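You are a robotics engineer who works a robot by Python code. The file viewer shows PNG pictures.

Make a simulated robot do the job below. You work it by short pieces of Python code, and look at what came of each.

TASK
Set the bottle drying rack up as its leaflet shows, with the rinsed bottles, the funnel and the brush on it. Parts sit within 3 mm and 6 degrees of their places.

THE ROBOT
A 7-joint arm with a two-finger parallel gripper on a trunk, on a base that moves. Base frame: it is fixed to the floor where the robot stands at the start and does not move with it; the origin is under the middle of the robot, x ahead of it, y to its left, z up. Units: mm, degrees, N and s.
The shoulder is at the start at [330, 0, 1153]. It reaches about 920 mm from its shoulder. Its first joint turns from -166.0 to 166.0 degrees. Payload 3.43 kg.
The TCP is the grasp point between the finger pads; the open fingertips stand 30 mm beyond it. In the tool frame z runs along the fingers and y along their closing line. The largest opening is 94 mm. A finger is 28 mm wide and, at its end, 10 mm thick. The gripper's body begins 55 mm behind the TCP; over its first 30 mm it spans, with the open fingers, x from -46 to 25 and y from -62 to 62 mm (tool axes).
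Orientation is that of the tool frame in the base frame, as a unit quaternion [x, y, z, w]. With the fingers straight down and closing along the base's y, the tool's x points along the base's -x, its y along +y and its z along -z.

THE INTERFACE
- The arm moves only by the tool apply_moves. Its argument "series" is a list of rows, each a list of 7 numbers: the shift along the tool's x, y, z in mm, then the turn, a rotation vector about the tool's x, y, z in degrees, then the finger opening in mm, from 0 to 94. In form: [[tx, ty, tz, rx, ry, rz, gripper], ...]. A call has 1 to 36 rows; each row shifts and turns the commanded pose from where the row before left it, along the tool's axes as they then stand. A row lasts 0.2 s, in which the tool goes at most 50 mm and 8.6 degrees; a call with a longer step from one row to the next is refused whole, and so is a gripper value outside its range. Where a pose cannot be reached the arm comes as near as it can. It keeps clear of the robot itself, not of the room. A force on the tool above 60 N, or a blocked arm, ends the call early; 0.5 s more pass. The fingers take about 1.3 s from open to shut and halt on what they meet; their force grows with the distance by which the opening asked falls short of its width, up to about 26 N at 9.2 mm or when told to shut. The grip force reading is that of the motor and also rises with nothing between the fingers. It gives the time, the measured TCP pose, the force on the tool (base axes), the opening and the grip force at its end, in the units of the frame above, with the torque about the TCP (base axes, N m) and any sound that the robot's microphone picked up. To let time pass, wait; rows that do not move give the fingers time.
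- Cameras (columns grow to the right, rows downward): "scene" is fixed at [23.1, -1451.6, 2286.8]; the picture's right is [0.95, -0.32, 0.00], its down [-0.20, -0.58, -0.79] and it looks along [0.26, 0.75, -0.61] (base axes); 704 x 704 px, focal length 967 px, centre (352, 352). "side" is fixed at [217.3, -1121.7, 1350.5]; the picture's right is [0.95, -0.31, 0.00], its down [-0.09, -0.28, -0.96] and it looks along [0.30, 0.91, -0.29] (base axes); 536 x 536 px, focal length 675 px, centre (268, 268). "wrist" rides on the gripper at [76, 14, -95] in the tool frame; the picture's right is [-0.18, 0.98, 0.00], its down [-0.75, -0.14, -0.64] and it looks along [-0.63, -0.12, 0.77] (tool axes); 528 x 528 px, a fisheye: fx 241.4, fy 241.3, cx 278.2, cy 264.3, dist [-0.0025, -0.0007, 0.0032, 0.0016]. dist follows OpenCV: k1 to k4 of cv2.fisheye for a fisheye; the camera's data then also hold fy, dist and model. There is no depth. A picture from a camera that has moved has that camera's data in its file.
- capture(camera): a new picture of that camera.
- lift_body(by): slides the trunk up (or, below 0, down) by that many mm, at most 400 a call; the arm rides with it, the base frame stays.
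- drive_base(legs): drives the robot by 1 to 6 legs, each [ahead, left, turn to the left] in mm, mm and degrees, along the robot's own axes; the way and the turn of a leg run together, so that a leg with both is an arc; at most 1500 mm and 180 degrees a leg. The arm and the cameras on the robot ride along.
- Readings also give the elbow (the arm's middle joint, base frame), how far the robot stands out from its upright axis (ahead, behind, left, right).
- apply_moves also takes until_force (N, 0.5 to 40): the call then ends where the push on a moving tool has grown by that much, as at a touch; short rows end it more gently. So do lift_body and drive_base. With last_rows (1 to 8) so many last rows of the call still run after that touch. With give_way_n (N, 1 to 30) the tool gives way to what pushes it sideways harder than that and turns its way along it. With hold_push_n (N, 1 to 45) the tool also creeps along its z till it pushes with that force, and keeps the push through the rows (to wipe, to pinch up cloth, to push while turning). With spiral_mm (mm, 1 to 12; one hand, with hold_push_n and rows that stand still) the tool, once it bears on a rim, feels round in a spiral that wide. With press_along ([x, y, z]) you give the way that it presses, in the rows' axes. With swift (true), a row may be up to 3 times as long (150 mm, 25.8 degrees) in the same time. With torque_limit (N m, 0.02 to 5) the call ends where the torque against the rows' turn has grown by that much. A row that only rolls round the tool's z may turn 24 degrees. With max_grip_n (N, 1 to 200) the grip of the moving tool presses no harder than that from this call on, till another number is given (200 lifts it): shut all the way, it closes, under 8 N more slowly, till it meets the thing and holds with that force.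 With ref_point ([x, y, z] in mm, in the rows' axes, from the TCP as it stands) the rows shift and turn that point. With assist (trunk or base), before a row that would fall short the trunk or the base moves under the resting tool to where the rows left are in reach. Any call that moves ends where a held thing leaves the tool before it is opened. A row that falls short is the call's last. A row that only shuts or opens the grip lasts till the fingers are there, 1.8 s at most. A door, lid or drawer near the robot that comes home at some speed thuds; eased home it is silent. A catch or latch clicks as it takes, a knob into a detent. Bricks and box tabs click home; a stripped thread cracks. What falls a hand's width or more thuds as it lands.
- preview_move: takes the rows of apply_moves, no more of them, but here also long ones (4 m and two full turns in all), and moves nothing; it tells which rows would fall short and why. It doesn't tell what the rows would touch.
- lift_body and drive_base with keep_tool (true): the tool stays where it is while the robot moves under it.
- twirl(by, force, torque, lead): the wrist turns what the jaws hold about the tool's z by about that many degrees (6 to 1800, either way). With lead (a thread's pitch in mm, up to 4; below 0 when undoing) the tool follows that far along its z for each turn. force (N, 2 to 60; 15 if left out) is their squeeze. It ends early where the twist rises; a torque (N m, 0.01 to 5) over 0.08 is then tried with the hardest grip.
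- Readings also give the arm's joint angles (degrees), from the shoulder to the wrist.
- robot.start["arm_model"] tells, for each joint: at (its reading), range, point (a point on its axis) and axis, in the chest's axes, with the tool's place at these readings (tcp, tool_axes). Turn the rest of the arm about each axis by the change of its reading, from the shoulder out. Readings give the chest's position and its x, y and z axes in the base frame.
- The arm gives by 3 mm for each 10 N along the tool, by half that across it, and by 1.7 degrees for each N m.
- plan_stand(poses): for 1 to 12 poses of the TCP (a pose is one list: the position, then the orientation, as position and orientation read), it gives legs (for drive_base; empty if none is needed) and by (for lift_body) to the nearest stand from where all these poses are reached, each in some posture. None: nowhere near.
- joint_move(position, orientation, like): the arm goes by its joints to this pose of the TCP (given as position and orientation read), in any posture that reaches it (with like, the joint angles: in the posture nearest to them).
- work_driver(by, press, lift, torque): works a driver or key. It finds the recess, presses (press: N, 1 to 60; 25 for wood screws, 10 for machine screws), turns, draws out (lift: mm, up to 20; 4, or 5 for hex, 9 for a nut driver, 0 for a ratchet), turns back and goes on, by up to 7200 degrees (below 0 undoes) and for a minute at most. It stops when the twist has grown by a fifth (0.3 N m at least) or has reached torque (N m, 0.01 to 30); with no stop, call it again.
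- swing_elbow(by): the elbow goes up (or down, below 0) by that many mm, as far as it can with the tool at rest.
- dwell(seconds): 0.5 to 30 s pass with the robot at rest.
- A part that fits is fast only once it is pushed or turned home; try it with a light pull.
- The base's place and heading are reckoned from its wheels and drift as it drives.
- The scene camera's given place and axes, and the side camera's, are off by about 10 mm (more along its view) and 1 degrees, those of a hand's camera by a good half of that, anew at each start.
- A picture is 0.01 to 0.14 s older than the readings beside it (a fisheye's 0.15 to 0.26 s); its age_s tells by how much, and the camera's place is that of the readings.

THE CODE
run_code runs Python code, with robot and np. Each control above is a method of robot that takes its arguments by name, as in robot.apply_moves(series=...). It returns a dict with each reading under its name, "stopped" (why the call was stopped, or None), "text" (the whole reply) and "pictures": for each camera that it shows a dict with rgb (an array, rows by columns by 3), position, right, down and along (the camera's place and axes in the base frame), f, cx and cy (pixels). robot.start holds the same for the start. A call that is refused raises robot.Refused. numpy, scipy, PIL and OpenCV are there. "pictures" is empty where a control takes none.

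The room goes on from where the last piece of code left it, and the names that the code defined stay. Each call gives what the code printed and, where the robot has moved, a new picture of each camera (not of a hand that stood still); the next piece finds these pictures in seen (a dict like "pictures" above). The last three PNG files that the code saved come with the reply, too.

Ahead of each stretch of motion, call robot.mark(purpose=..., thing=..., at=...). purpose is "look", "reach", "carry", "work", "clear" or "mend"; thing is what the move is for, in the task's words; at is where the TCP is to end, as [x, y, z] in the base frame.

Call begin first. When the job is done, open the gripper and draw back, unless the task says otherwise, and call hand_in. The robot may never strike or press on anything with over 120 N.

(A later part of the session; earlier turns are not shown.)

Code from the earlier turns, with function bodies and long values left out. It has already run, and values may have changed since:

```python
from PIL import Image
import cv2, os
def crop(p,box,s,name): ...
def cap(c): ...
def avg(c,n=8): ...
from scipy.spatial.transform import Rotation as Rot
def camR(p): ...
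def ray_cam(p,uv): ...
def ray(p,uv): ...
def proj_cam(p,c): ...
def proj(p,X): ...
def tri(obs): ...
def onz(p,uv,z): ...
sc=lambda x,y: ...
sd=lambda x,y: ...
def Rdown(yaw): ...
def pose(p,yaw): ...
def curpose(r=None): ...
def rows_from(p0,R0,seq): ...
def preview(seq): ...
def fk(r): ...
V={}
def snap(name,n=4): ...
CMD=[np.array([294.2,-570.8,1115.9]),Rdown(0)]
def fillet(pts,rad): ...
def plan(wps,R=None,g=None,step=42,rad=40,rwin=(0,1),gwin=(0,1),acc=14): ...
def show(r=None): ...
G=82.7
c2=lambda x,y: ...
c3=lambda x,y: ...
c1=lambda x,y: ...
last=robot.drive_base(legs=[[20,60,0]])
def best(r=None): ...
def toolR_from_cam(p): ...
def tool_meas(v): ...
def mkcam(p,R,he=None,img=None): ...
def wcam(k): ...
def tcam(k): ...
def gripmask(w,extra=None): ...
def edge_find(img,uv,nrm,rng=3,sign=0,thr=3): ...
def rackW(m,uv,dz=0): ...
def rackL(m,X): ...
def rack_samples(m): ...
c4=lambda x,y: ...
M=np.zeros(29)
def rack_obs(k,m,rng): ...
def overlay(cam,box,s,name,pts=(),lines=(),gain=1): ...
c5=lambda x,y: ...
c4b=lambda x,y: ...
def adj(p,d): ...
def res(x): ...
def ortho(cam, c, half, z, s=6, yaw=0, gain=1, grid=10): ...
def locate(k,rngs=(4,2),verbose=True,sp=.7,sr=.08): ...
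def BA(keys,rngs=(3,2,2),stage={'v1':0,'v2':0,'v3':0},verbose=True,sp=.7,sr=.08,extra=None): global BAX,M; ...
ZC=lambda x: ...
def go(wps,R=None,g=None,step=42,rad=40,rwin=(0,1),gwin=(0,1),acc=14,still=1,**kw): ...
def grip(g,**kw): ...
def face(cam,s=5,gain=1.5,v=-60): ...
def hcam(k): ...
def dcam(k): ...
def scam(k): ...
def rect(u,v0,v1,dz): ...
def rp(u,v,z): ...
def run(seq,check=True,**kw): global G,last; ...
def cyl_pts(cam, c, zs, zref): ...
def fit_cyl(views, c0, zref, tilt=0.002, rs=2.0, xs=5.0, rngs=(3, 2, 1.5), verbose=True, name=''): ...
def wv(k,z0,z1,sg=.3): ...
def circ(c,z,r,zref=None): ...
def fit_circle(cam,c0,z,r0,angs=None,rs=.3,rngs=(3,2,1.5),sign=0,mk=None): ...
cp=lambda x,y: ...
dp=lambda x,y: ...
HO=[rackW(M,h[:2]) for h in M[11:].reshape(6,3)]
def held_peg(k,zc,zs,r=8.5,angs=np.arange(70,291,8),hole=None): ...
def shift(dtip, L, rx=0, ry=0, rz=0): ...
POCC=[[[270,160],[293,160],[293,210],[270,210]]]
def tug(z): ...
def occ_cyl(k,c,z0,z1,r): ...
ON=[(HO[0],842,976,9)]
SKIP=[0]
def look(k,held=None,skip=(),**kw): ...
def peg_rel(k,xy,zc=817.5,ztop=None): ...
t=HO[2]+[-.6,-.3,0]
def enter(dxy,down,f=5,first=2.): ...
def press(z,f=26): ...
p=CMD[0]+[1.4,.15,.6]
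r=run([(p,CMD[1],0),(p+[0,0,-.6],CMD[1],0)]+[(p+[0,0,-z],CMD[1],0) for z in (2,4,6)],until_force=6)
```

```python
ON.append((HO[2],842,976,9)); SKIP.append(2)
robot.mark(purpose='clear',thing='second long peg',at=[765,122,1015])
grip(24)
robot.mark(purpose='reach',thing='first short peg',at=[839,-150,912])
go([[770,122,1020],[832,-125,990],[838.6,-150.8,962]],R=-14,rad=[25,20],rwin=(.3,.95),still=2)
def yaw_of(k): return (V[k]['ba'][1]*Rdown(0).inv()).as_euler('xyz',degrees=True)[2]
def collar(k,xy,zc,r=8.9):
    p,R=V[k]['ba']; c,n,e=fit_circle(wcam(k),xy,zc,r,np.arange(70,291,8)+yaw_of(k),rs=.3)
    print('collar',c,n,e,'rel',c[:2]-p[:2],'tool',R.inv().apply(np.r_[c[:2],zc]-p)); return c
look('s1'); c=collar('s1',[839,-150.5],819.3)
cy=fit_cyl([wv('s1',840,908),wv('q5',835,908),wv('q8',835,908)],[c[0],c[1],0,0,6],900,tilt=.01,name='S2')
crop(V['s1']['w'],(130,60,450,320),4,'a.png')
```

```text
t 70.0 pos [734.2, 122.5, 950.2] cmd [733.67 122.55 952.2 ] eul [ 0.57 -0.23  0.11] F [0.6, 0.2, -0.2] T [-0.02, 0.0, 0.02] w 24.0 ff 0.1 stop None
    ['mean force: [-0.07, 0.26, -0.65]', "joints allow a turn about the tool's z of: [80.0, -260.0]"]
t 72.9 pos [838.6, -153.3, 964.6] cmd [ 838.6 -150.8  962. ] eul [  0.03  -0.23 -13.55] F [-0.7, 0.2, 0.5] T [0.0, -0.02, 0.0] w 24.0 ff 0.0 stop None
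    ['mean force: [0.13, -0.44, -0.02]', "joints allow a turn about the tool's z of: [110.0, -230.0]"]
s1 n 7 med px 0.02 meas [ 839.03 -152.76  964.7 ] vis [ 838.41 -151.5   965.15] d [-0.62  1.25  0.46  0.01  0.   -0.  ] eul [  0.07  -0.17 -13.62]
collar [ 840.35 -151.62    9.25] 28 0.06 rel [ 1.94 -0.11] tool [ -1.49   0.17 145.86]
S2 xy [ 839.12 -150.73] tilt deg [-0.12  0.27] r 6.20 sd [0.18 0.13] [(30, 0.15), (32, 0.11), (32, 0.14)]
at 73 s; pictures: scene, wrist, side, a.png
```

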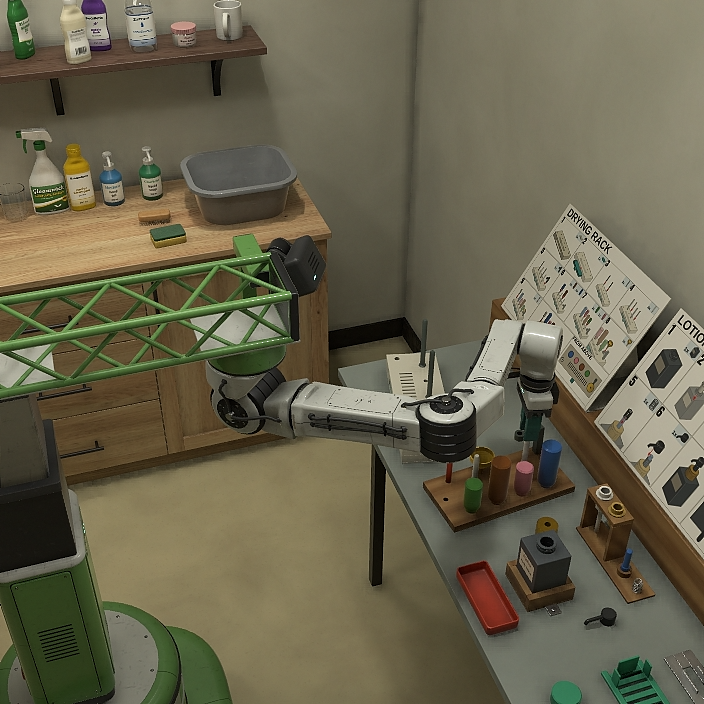

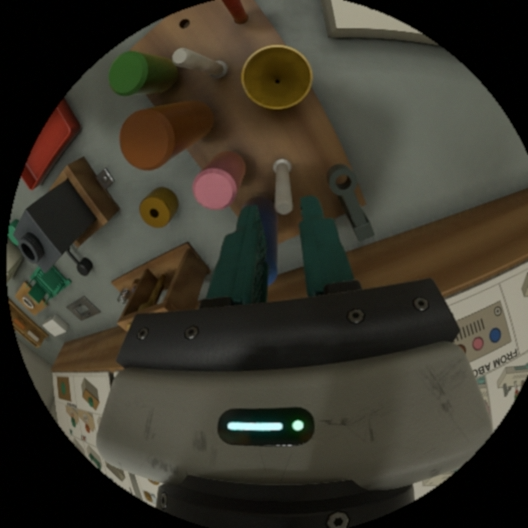

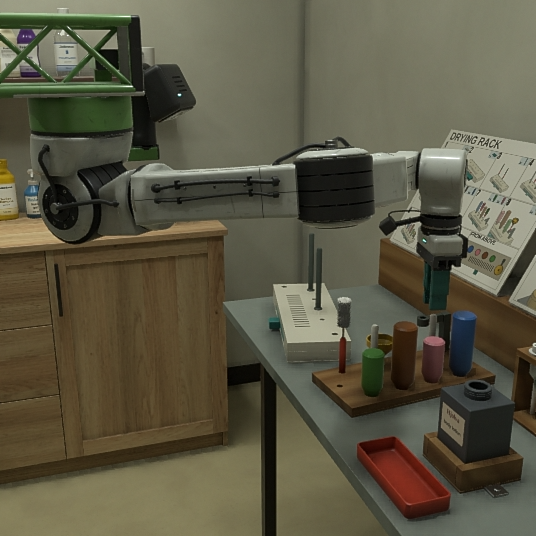

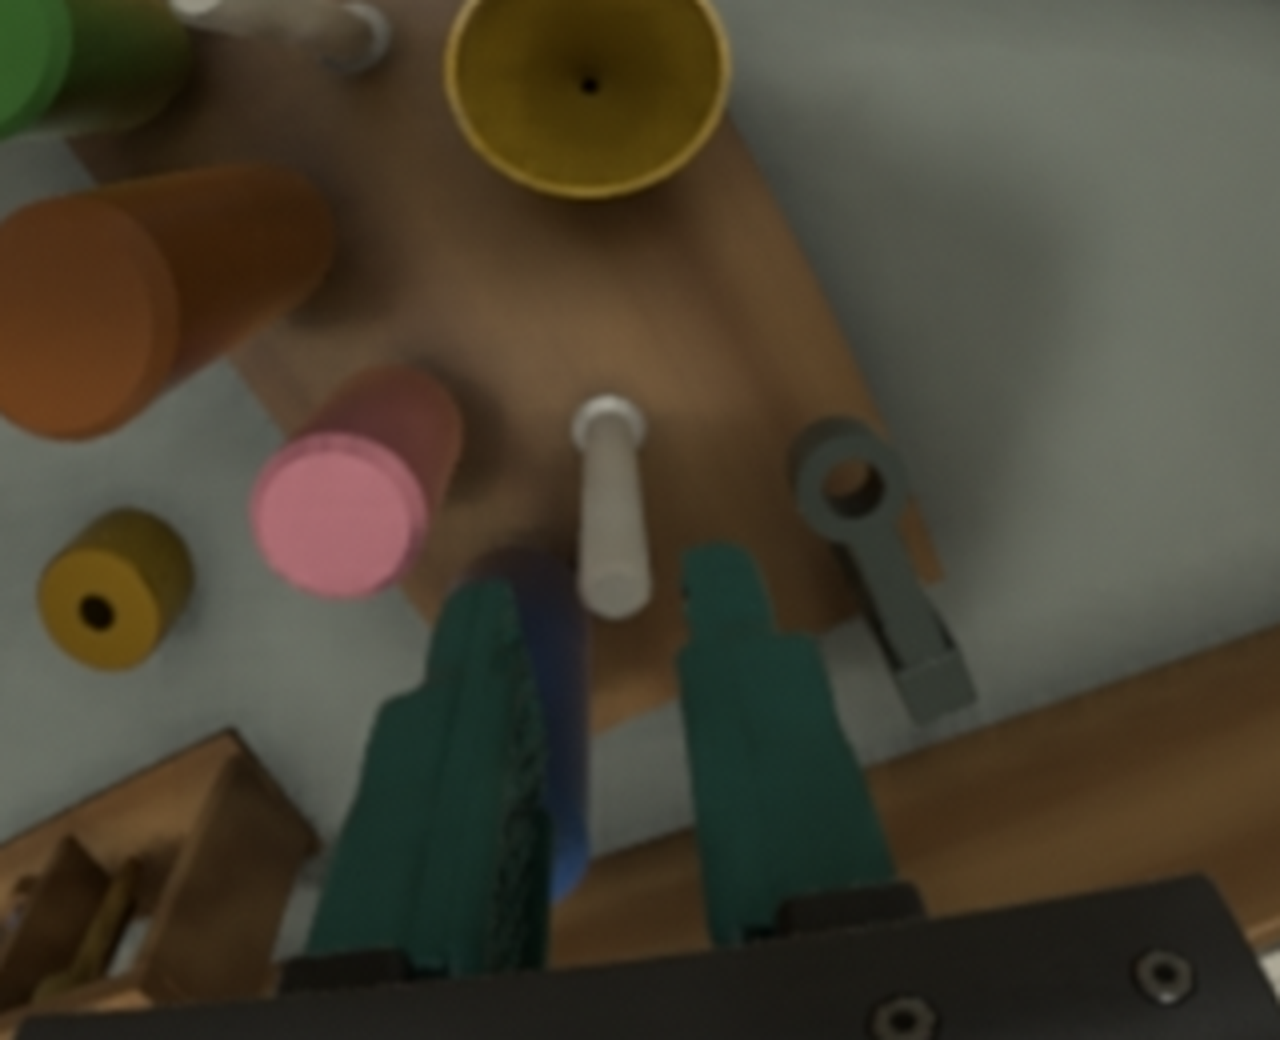

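```python
def draw_out(zs=(3,8,13,18,23),f=14):
    p=CMD[0].copy(); return run([(p+[0,0,z],CMD[1],G) for z in zs],until_force=f)
go([[839,-150.6,910.5]],acc=9,still=0)
grip(0); look('s2'); c=collar('s2',[839.5,-151],819.3)
robot.mark(purpose='carry',thing='first short peg',at=[749,182,934])
r=draw_out()
look('s3'); Lc=V['s2']['ba'][0][2]-1.0-819.3; print('Lc',Lc); c=collar('s3',c,V['s3']['ba'][0][2]-Lc)
Image.fromarray(np.hstack([cv2.resize(np.clip(V[k]['w']['f32'][150:310,235:335]*1.6,0,255).astype(np.uint8),None,fx=5,fy=5,interpolation=cv2.INTER_CUBIC) for k in ('s2','s3')])).save('a.png')
if not r['stopped']:
    rel=c[:2]-V['s3']['ba'][0][:2]
    t=np.r_[HO[1][:2]-rel-[.5,1.1],841.4+Lc+22]
    go([np.r_[CMD[0][:2],1024],[822,-40,1024],[800,168,985],t+[0,0,14],t],rad=[22,50,30,10],still=2)
    look('s4',POCC,[1]); c=collar('s4',HO[1],V['s4']['ba'][0][2]-Lc); print(HO[1])
    overlay(dcam('s4'),(285,235,345,320),12,'b.png',gain=1.3)
    overlay(wcam('s4'),(240,140,320,240),10,'c.png',lines=[circ(HO[1],M[2],5.2),circ(c,V['s4']['ba'][0][2]-Lc,c[2])],gain=1.3)
```

```text
t 74.2 pos [840.7, -150.4, 912.7] cmd [ 839.  -150.6  910.5] eul [  0.01  -0.11 -13.55] F [-0.4, -0.1, 0.7] T [-0.01, 0.04, 0.0] w 24.0 ff 0.1 stop None
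    ["joints allow a turn about the tool's z of: [110.0, -230.0]"]
t 75.2 pos [840.9, -150.3, 913.2] cmd [ 839.  -150.6  910.5] eul [  0.01  -0.11 -14.02] F [-0.8, 0.3, 0.0] T [0.01, 0.01, -0.01] w 10.8 ff 26.3 stop None
    ['mean force: [-0.12, 0.05, 0.21]', "joints allow a turn about the tool's z of: [110.0, -230.0]"]
s2 n 0 med px 0.00 meas [ 840.02 -150.82  913.32] vis [ 840.02 -150.82  913.32] d [0. 0. 0. 0. 0. 0.] eul [  0.   -0.1 -14.1]
collar [ 839.88 -151.29    8.83] 25 0.07 rel [-0.15 -0.46] tool [ 0.2  -0.49 94.02]
t 76.7 pos [838.6, -149.7, 937.3] cmd [ 839.  -150.6  933.5] eul [  0.01  -0.11 -14.02] F [0.7, 0.2, -0.6] T [-0.01, 0.01, 0.01] w 10.8 ff 25.6 stop None
    ["joints allow a turn about the tool's z of: [110.0, -230.0]"]
s3 n 3 med px 0.01 meas [ 838.27 -150.27  937.03] vis [ 838.95 -149.95  937.  ] d [ 0.68  0.31 -0.03  0.   -0.   -0.  ] eul [  0.    -0.1  -14.07]
Lc 93.01543296100908
collar [ 838.16 -150.17    8.91] 26 0.22 rel [-0.79 -0.22] tool [ 0.87 -0.41 93.01]
t 80.0 pos [749.0, 179.7, 958.3] cmd [749.09 180.94 956.42] eul [  0.01  -0.11 -14.14] F [0.2, -0.4, 0.1] T [0.0, 0.02, -0.01] w 10.8 ff 25.9 stop None
    ['mean force: [0.06, 0.24, -0.1]', "joints allow a turn about the tool's z of: [70.0, -270.0]"]
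s4 n 181 med px 0.08 meas [749.1  179.86 958.23] vis [749.71 180.83 956.91] d [ 0.61  0.98 -1.32  0.01 -0.01 -0.02] eul [  0.02  -0.1  -14.12]
collar [749.43 180.57   9.03] 22 0.25 rel [-0.29 -0.26] tool [ 0.38 -0.36 93.01]
[748.8  181.82 841.84]
at 80 s; pictures: scene, wrist, side, a.png, b.png, c.png
```

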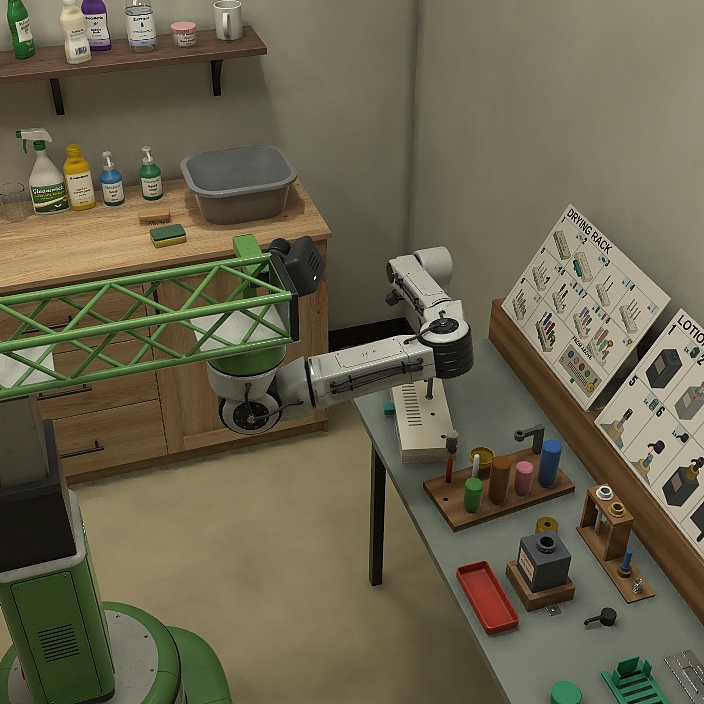

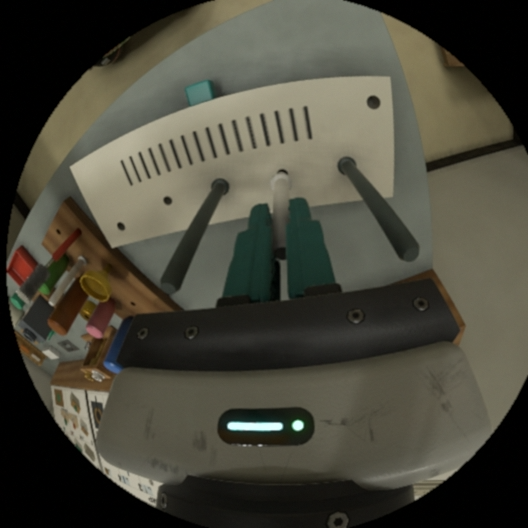

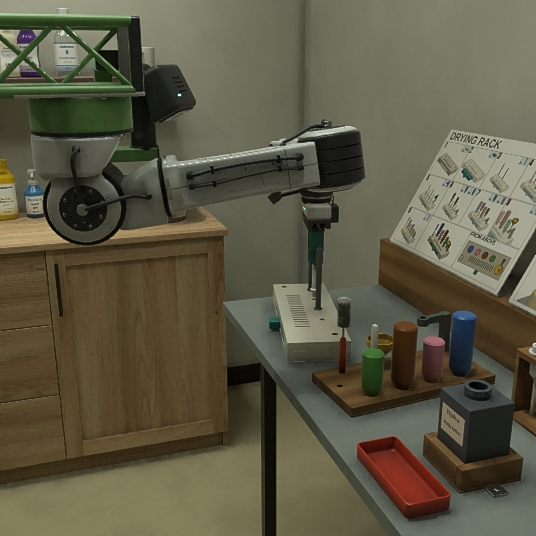

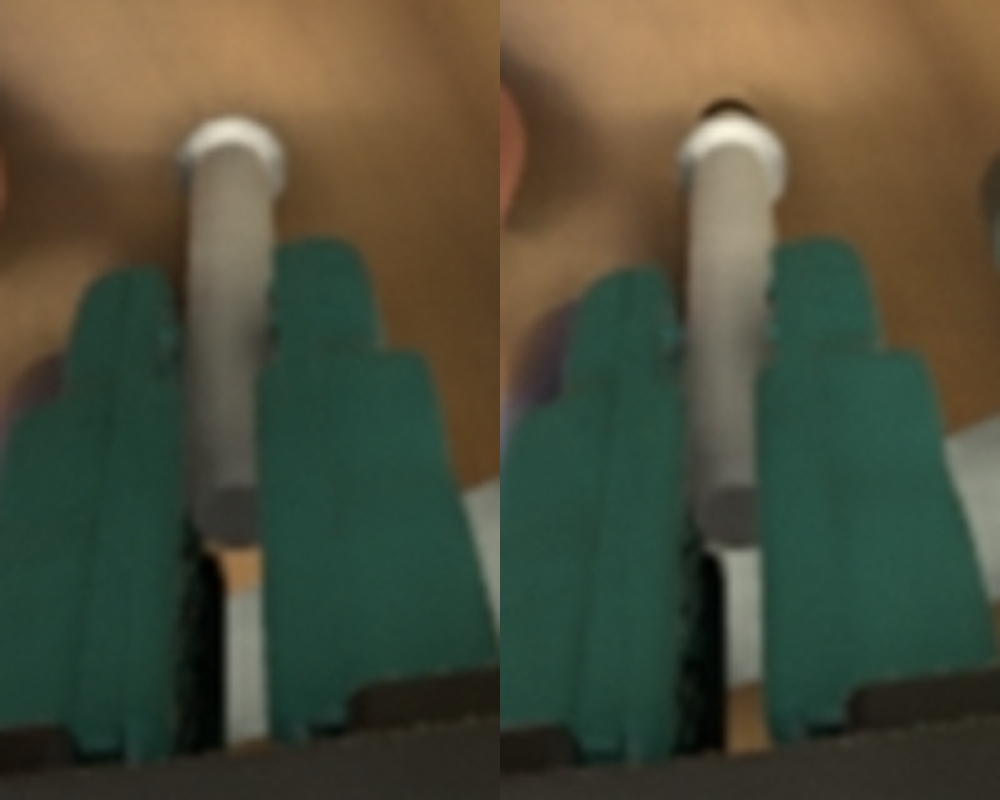

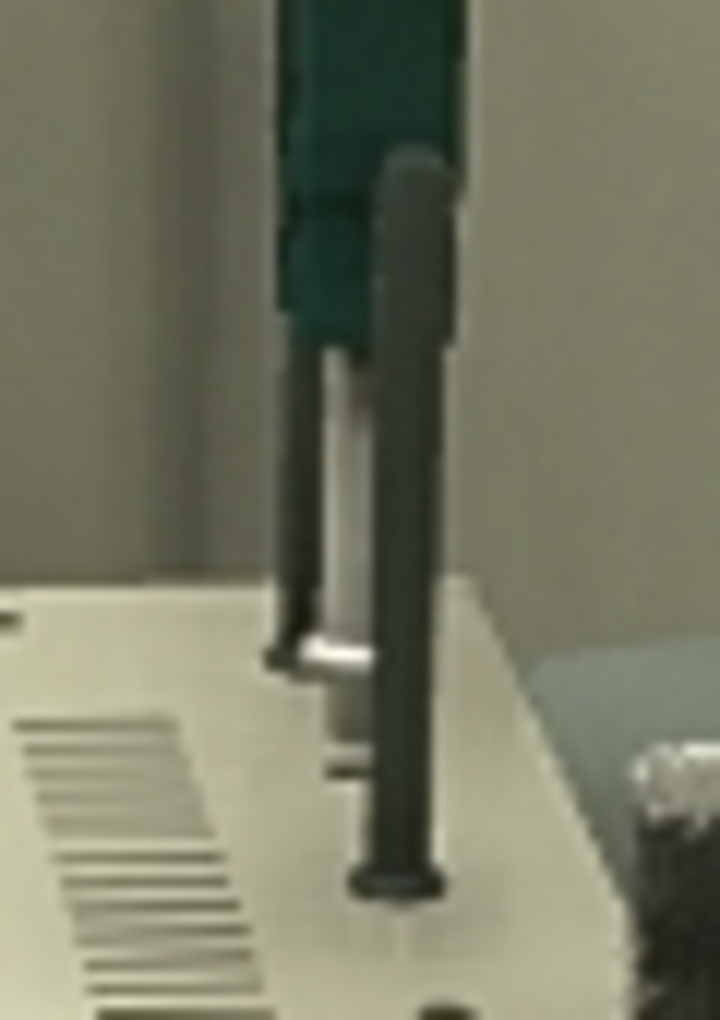

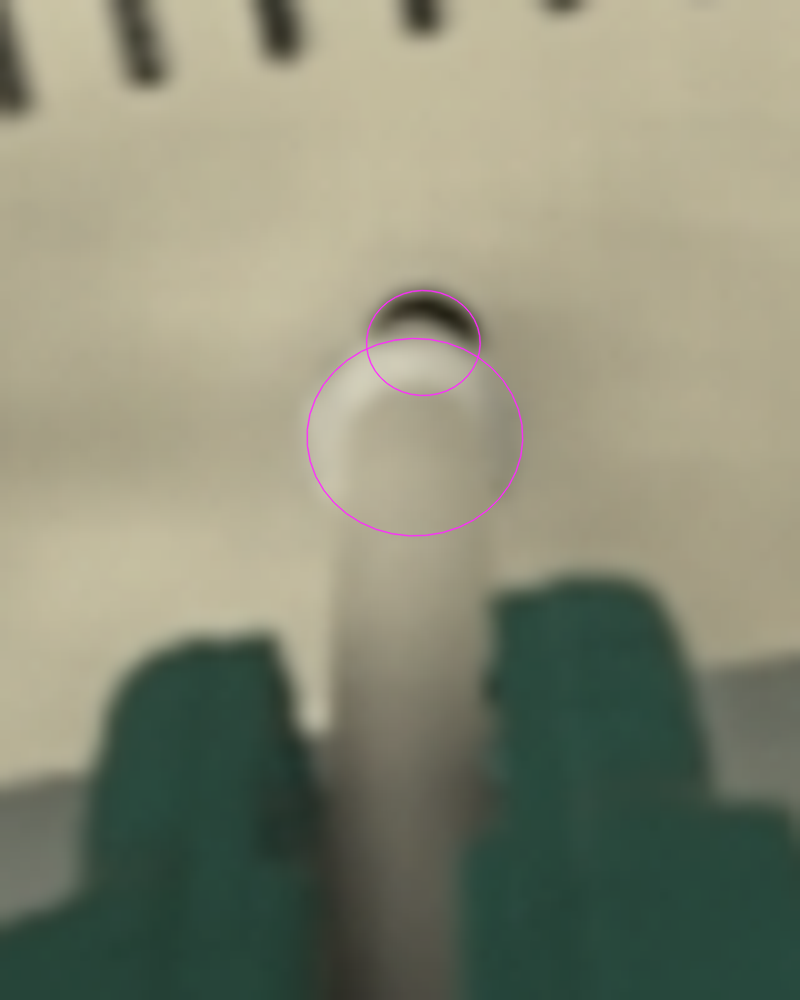

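```python
def tip_xy(k,tl):
    p,R=V[k]['ba']; return (p+R.apply(tl))[:2]
def seat(pre,hi,tl,dxy,thing,zhome):
    r=enter(dxy,V[list(V)[-1]]['ba'][0][2]-(zhome+11.5),f=6)
    k=pre+'a'; look(k,POCC,[hi]); print('tip-hole',tip_xy(k,tl)-HO[hi][:2],'above home',V[k]['ba'][0][2]-zhome)
    if V[k]['ba'][0][2]>zhome+14: return False
    return finish(pre,hi,thing,zhome)
def finish(pre,hi,thing,zhome):
    robot.mark(purpose='work',thing=thing,at=[round(HO[hi][0]),round(HO[hi][1]),round(zhome)])
    press(zhome-10.5); snapped='snap' in last['text']; k=pre+'b'; look(k,POCC,[hi])
    if snapped:
        tug(V[k]['ba'][0][2]+1.6); look(pre+'c',POCC,[hi])
    return snapped
print(seat('s5',1,[.55,-.4,109],[-.3,.65],'first short peg',841.4+Lc))
overlay(dcam(list(V)[-1]),(285,235,345,320),12,'b.png',gain=1.3)
```

```text
t 81.4 pos [750.3, 180.0, 947.7] cmd [748.79 181.59 945.42] eul [  0.13  -0.1  -14.02] F [0.0, -0.1, -0.2] T [-0.04, 0.0, 0.02] w 10.8 ff 25.8 stop None
    ["joints allow a turn about the tool's z of: [70.0, -270.0]"]
s5a n 180 med px 0.08 meas [749.6  179.96 948.32] vis [749.96 181.68 948.52] d [ 0.36  1.72  0.2  -0.01 -0.02  0.  ] eul [  0.06  -0.1  -14.07]
tip-hole [ 0.74 -0.33] above home 14.103391291714047
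False
at 81 s; pictures: scene, wrist, side, b.png
```

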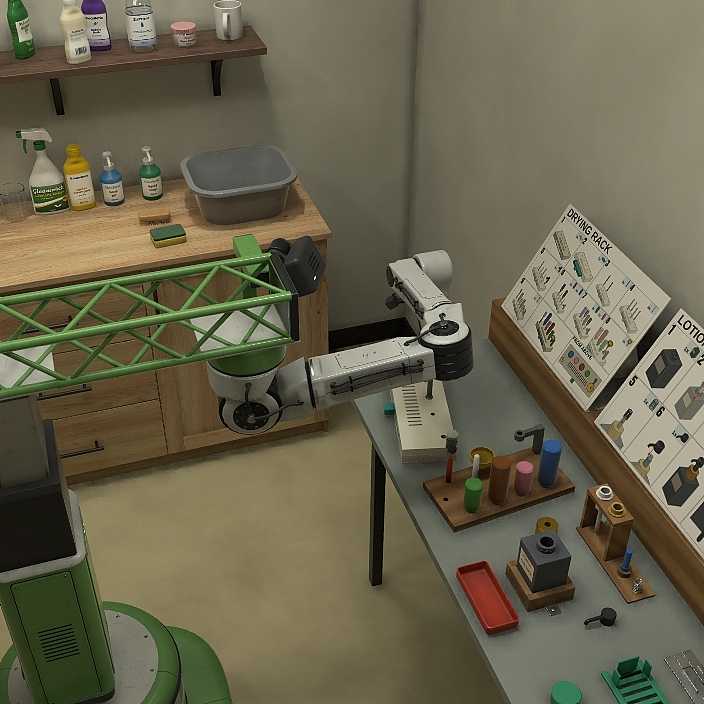

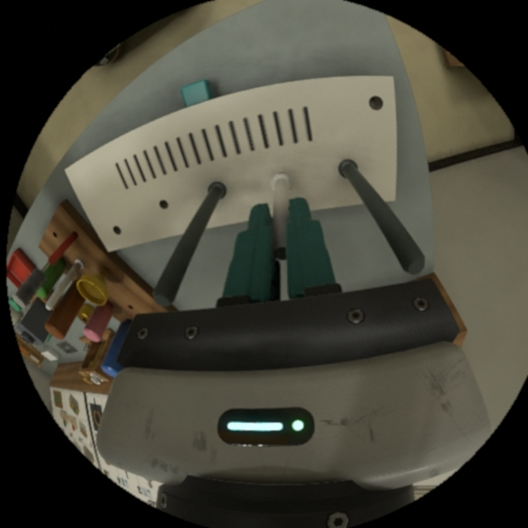

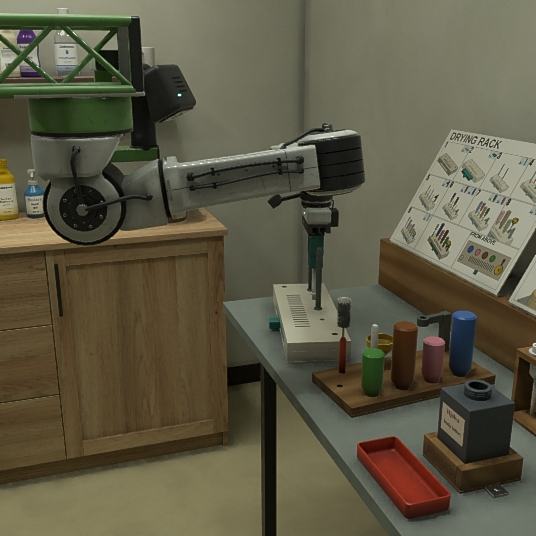

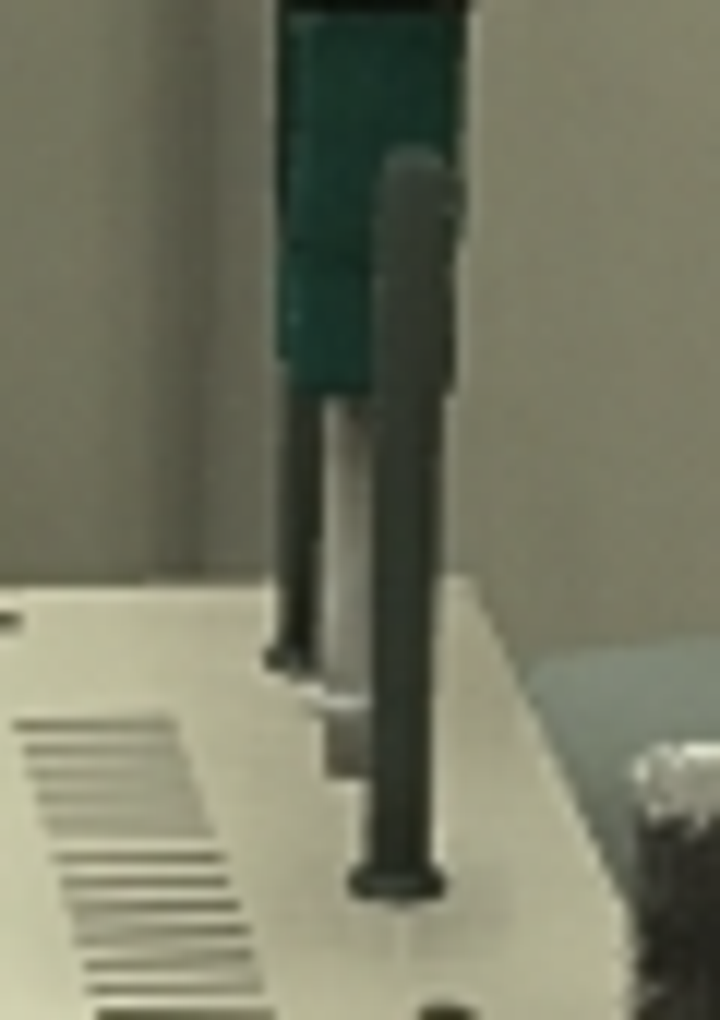

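```python
print(finish('s5',1,'first short peg',841.4+Lc))
overlay(dcam(list(V)[-1]),(285,235,345,320),10,'b.png',gain=1.3)
```

```text
t 82.8 pos [748.7, 181.4, 934.7] cmd [748.79 181.59 923.92] eul [ -0.07  -0.36 -14.14] F [-2.6, -2.1, 22.4] T [-0.18, 0.17, 0.03] w 10.8 ff 25.5 stop None
    ["joints allow a turn about the tool's z of: [70.0, -270.0]", 'heard: snap']
s5b n 178 med px 0.07 meas [748.67 180.82 934.79] vis [749.71 182.25 934.3 ] d [ 1.04  1.43 -0.49  0.04 -0.03  0.03] eul [ -0.04  -0.33 -14.08]
t 83.7 pos [748.4, 181.4, 934.8] cmd [748.79 181.59 935.9 ] eul [ -0.17  -0.48 -14.14] F [2.2, -1.0, -4.2] T [-0.08, -0.21, 0.03] w 10.8 ff 26.0 stop None
    ['mean force: [1.92, -0.74, -3.38]', "joints allow a turn about the tool's z of: [70.0, -270.0]"]
s5c n 178 med px 0.08 meas [748.43 180.54 934.93] vis [749.51 182.45 934.36] d [ 1.08  1.91 -0.57  0.07 -0.    0.06] eul [ -0.05  -0.43 -14.09]
True
at 84 s; pictures: scene, wrist, side, b.png
```

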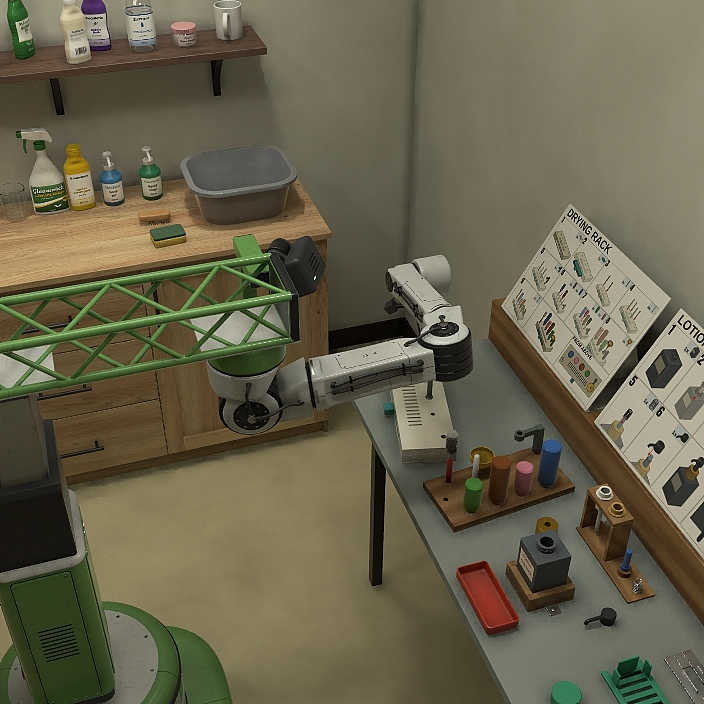

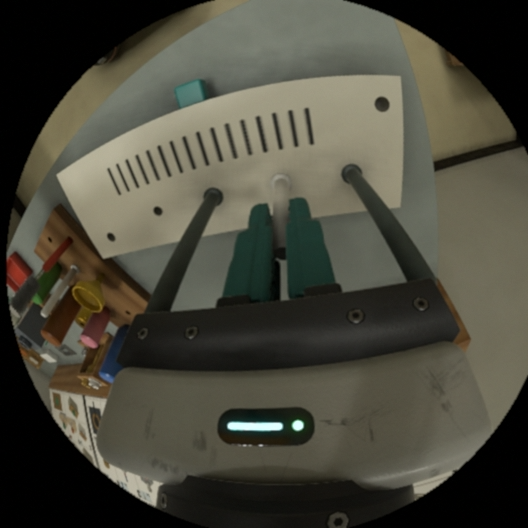

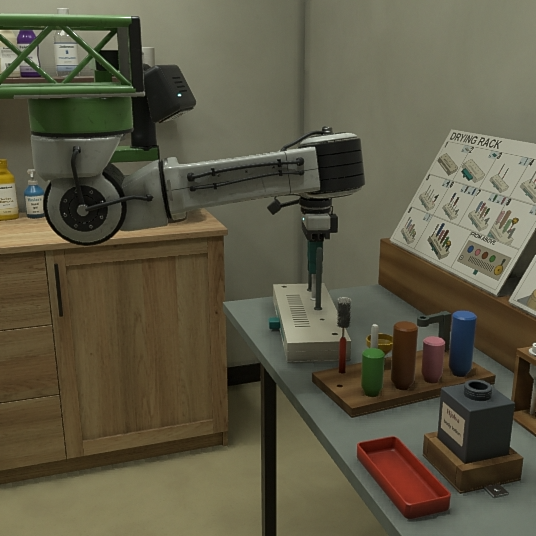

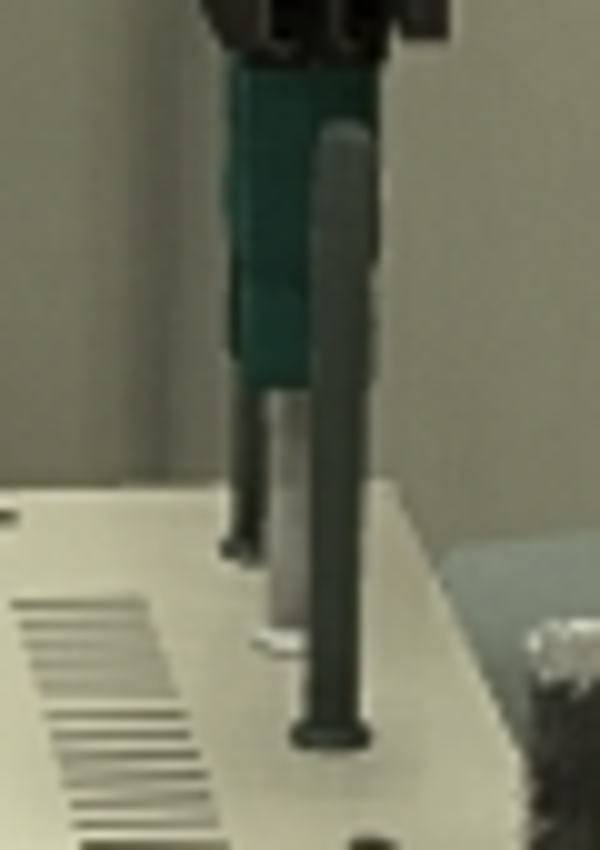

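```python
ON.append((HO[1],842,940,9)); SKIP.append(1)
robot.mark(purpose='clear',thing='first short peg',at=[795,170,1000])
grip(24)
robot.mark(purpose='reach',thing='second short peg',at=[720,-161,912])
go([[800,169,1008],[765,-50,1000],[722,-155,985],[719,-161.2,962]],rad=[28,50,15],still=2)
look('t1'); c=collar('t1',[719.5,-161.5],819.3)
cy=fit_cyl([wv('t1',840,908),wv('s1',835,908),wv('v3',835,908)],[c[0],c[1],0,0,6],900,tilt=.01,name='S1')
crop(V['t1']['w'],(130,60,450,320),4,'a.png')
```

```text
t 85.8 pos [748.7, 181.5, 934.4] cmd [748.79 181.59 935.9 ] eul [ -0.17  -0.48 -14.14] F [-0.1, 0.2, -0.4] T [0.02, -0.03, -0.03] w 24.0 ff 0.0 stop None
    ['mean force: [-0.35, -0.44, 0.03]', "joints allow a turn about the tool's z of: [70.0, -270.0]"]
t 88.8 pos [718.2, -162.7, 964.6] cmd [ 719.  -161.2  962. ] eul [ -0.19  -0.37 -14.14] F [0.5, -0.5, 0.3] T [0.02, -0.02, -0.01] w 24.0 ff 0.1 stop None
    ['mean force: [-0.33, -0.09, -0.18]', "joints allow a turn about the tool's z of: [90.0, -250.0]"]
t1 n 59 med px 0.05 meas [ 718.17 -162.12  964.97] vis [ 718.04 -161.18  964.73] d [-0.13  0.95 -0.23 -0.01  0.    0.03] eul [ -0.13  -0.45 -14.06]
collar [ 720.56 -162.63    8.94] 28 0.07 rel [ 2.52 -1.46] tool [ -1.65  -0.48 145.45]
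S1 xy [ 719.54 -161.94] tilt deg [0.02 0.28] r 6.19 sd [0.1  0.07] [(32, 0.11), (24, 0.15), (32, 0.25)]
at 89 s; pictures: scene, wrist, side, a.png
```

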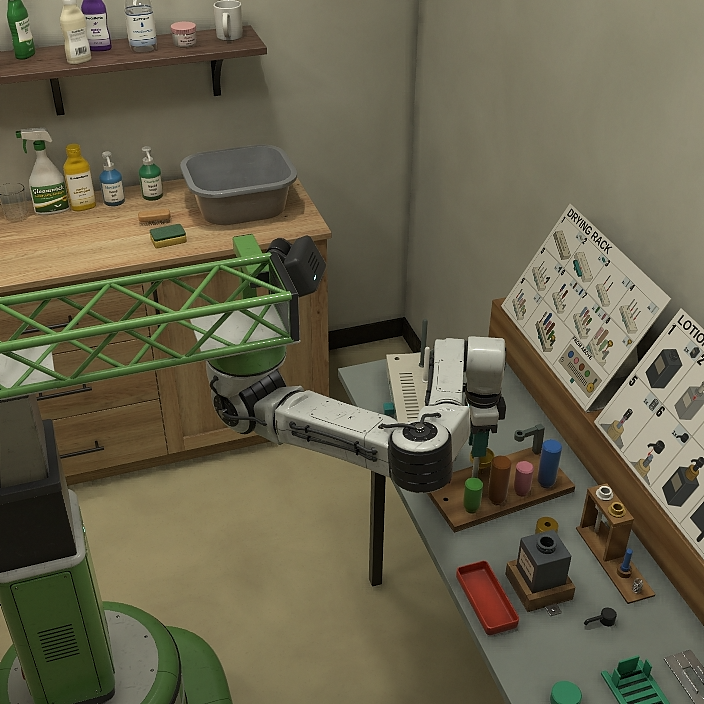

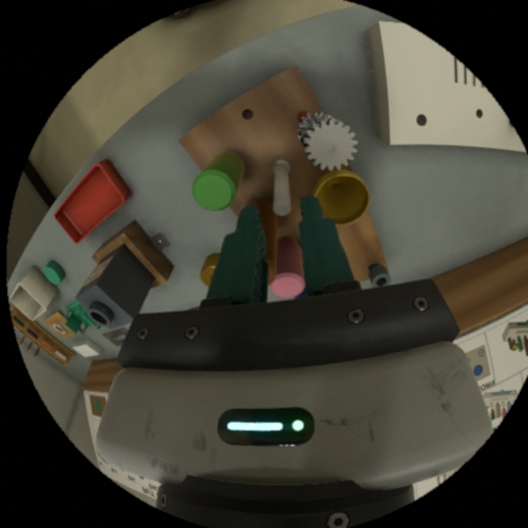

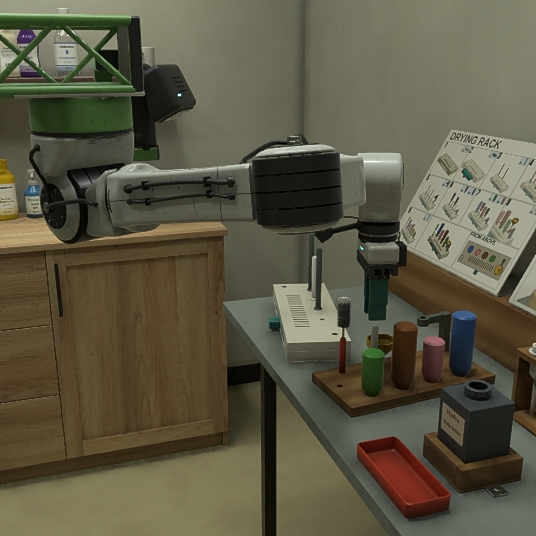

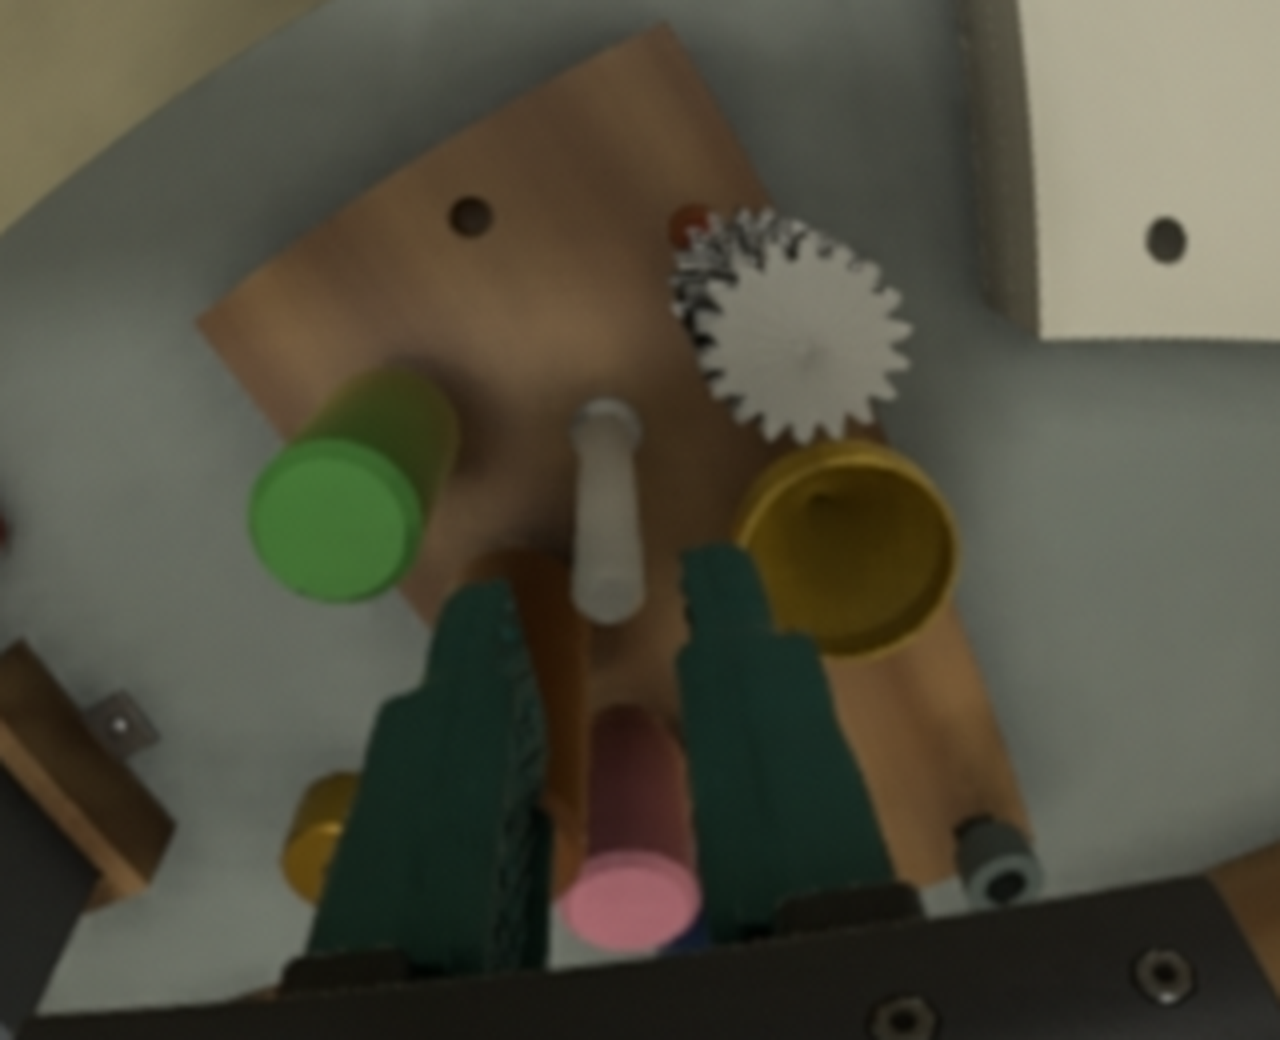

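```python
go([[719.7,-162.1,910.5]],R=Rot.from_rotvec([.1,.35,0],degrees=True)*CMD[1],acc=9,still=0)
grip(0); look('t2'); c=collar('t2',[720,-162],819.3)
robot.mark(purpose='carry',thing='second short peg',at=[719,65,934])
r=draw_out()
look('t3'); Lc=V['t2']['ba'][0][2]-.5-819.3; print('Lc',Lc); c=collar('t3',c,V['t3']['ba'][0][2]-Lc)
Image.fromarray(np.hstack([cv2.resize(np.clip(V[k]['w']['f32'][150:310,235:335]*1.6,0,255).astype(np.uint8),None,fx=5,fy=5,interpolation=cv2.INTER_CUBIC) for k in ('t2','t3')])).save('a.png')
if not r['stopped']:
    rel=c[:2]-V['t3']['ba'][0][:2]
    t=np.r_[HO[3][:2]-rel-[.7,.6],841.4+Lc+21]
    go([np.r_[CMD[0][:2],1000],[730,-90,1000],t+[0,0,26],t],rad=[20,30,14],still=2)
    look('t4',POCC,[3]); c=collar('t4',HO[3],V['t4']['ba'][0][2]-Lc); print(HO[3])
    overlay(dcam('t4'),(295,245,355,330),12,'b.png',gain=1.3)
    overlay(wcam('t4'),(240,140,320,240),10,'c.png',lines=[circ(HO[3],M[2],5.2),circ(c,V['t4']['ba'][0][2]-Lc,c[2])],gain=1.3)
```

```text
t 90.2 pos [720.0, -163.4, 913.6] cmd [ 719.7 -162.1  910.5] eul [ -0.14   0.21 -14.14] F [0.5, 0.0, -0.1] T [-0.01, 0.0, -0.01] w 24.0 ff 0.1 stop None
    ["joints allow a turn about the tool's z of: [90.0, -250.0]"]
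t 91.2 pos [720.2, -163.4, 913.8] cmd [ 719.7 -162.1  910.5] eul [ -0.14   0.21 -14.14] F [-0.4, 0.8, 0.5] T [0.02, 0.01, 0.03] w 11.0 ff 26.0 stop None
    ['mean force: [-0.24, 0.04, 0.18]', "joints allow a turn about the tool's z of: [90.0, -250.0]"]
t2 n 37 med px 0.04 meas [ 719.62 -163.63  913.96] vis [ 719.05 -162.46  912.91] d [-0.57  1.17 -1.05 -0.01 -0.    0.01] eul [ -0.1    0.19 -14.13]
collar [ 720.56 -163.33    9.36] 23 0.12 rel [ 1.5  -0.87] tool [-1.99 -0.31 93.6 ]
t 92.7 pos [719.6, -163.6, 934.7] cmd [ 719.7 -162.1  933.5] eul [ -0.14   0.21 -14.14] F [-0.3, 0.2, -0.9] T [-0.01, -0.01, -0.01] w 11.0 ff 26.3 stop None
    ["joints allow a turn about the tool's z of: [90.0, -250.0]"]
t3 n 43 med px 0.06 meas [ 719.6  -163.55  935.97] vis [ 719.72 -163.12  935.39] d [ 0.11  0.43 -0.57 -0.01  0.    0.02] eul [ -0.11   0.17 -14.1 ]
Lc 93.11007125713229
collar [ 718.84 -162.63    8.2 ] 28 0.34 rel [-0.87  0.49] tool [ 0.7   0.45 93.11]
t 95.2 pos [720.3, 63.3, 957.4] cmd [719.56  64.24 955.51] eul [ -0.14   0.21 -14.14] F [-0.5, -0.2, -0.3] T [0.0, -0.01, 0.03] w 11.0 ff 25.9 stop None
    ['mean force: [0.02, 0.34, 0.3]', "joints allow a turn about the tool's z of: [70.0, -270.0]"]
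t4 n 156 med px 0.09 meas [719.32  63.11 956.98] vis [720.06  63.92 956.17] d [ 0.74  0.81 -0.8   0.05  0.01  0.06] eul [ -0.02   0.23 -14.09]
collar [720.85  63.49   9.24] 24 0.28 rel [ 0.79 -0.43] tool [-1.25 -0.19 93.11]
[719.38  65.33 841.84]
at 95 s; pictures: scene, wrist, side, a.png, b.png, c.png
```

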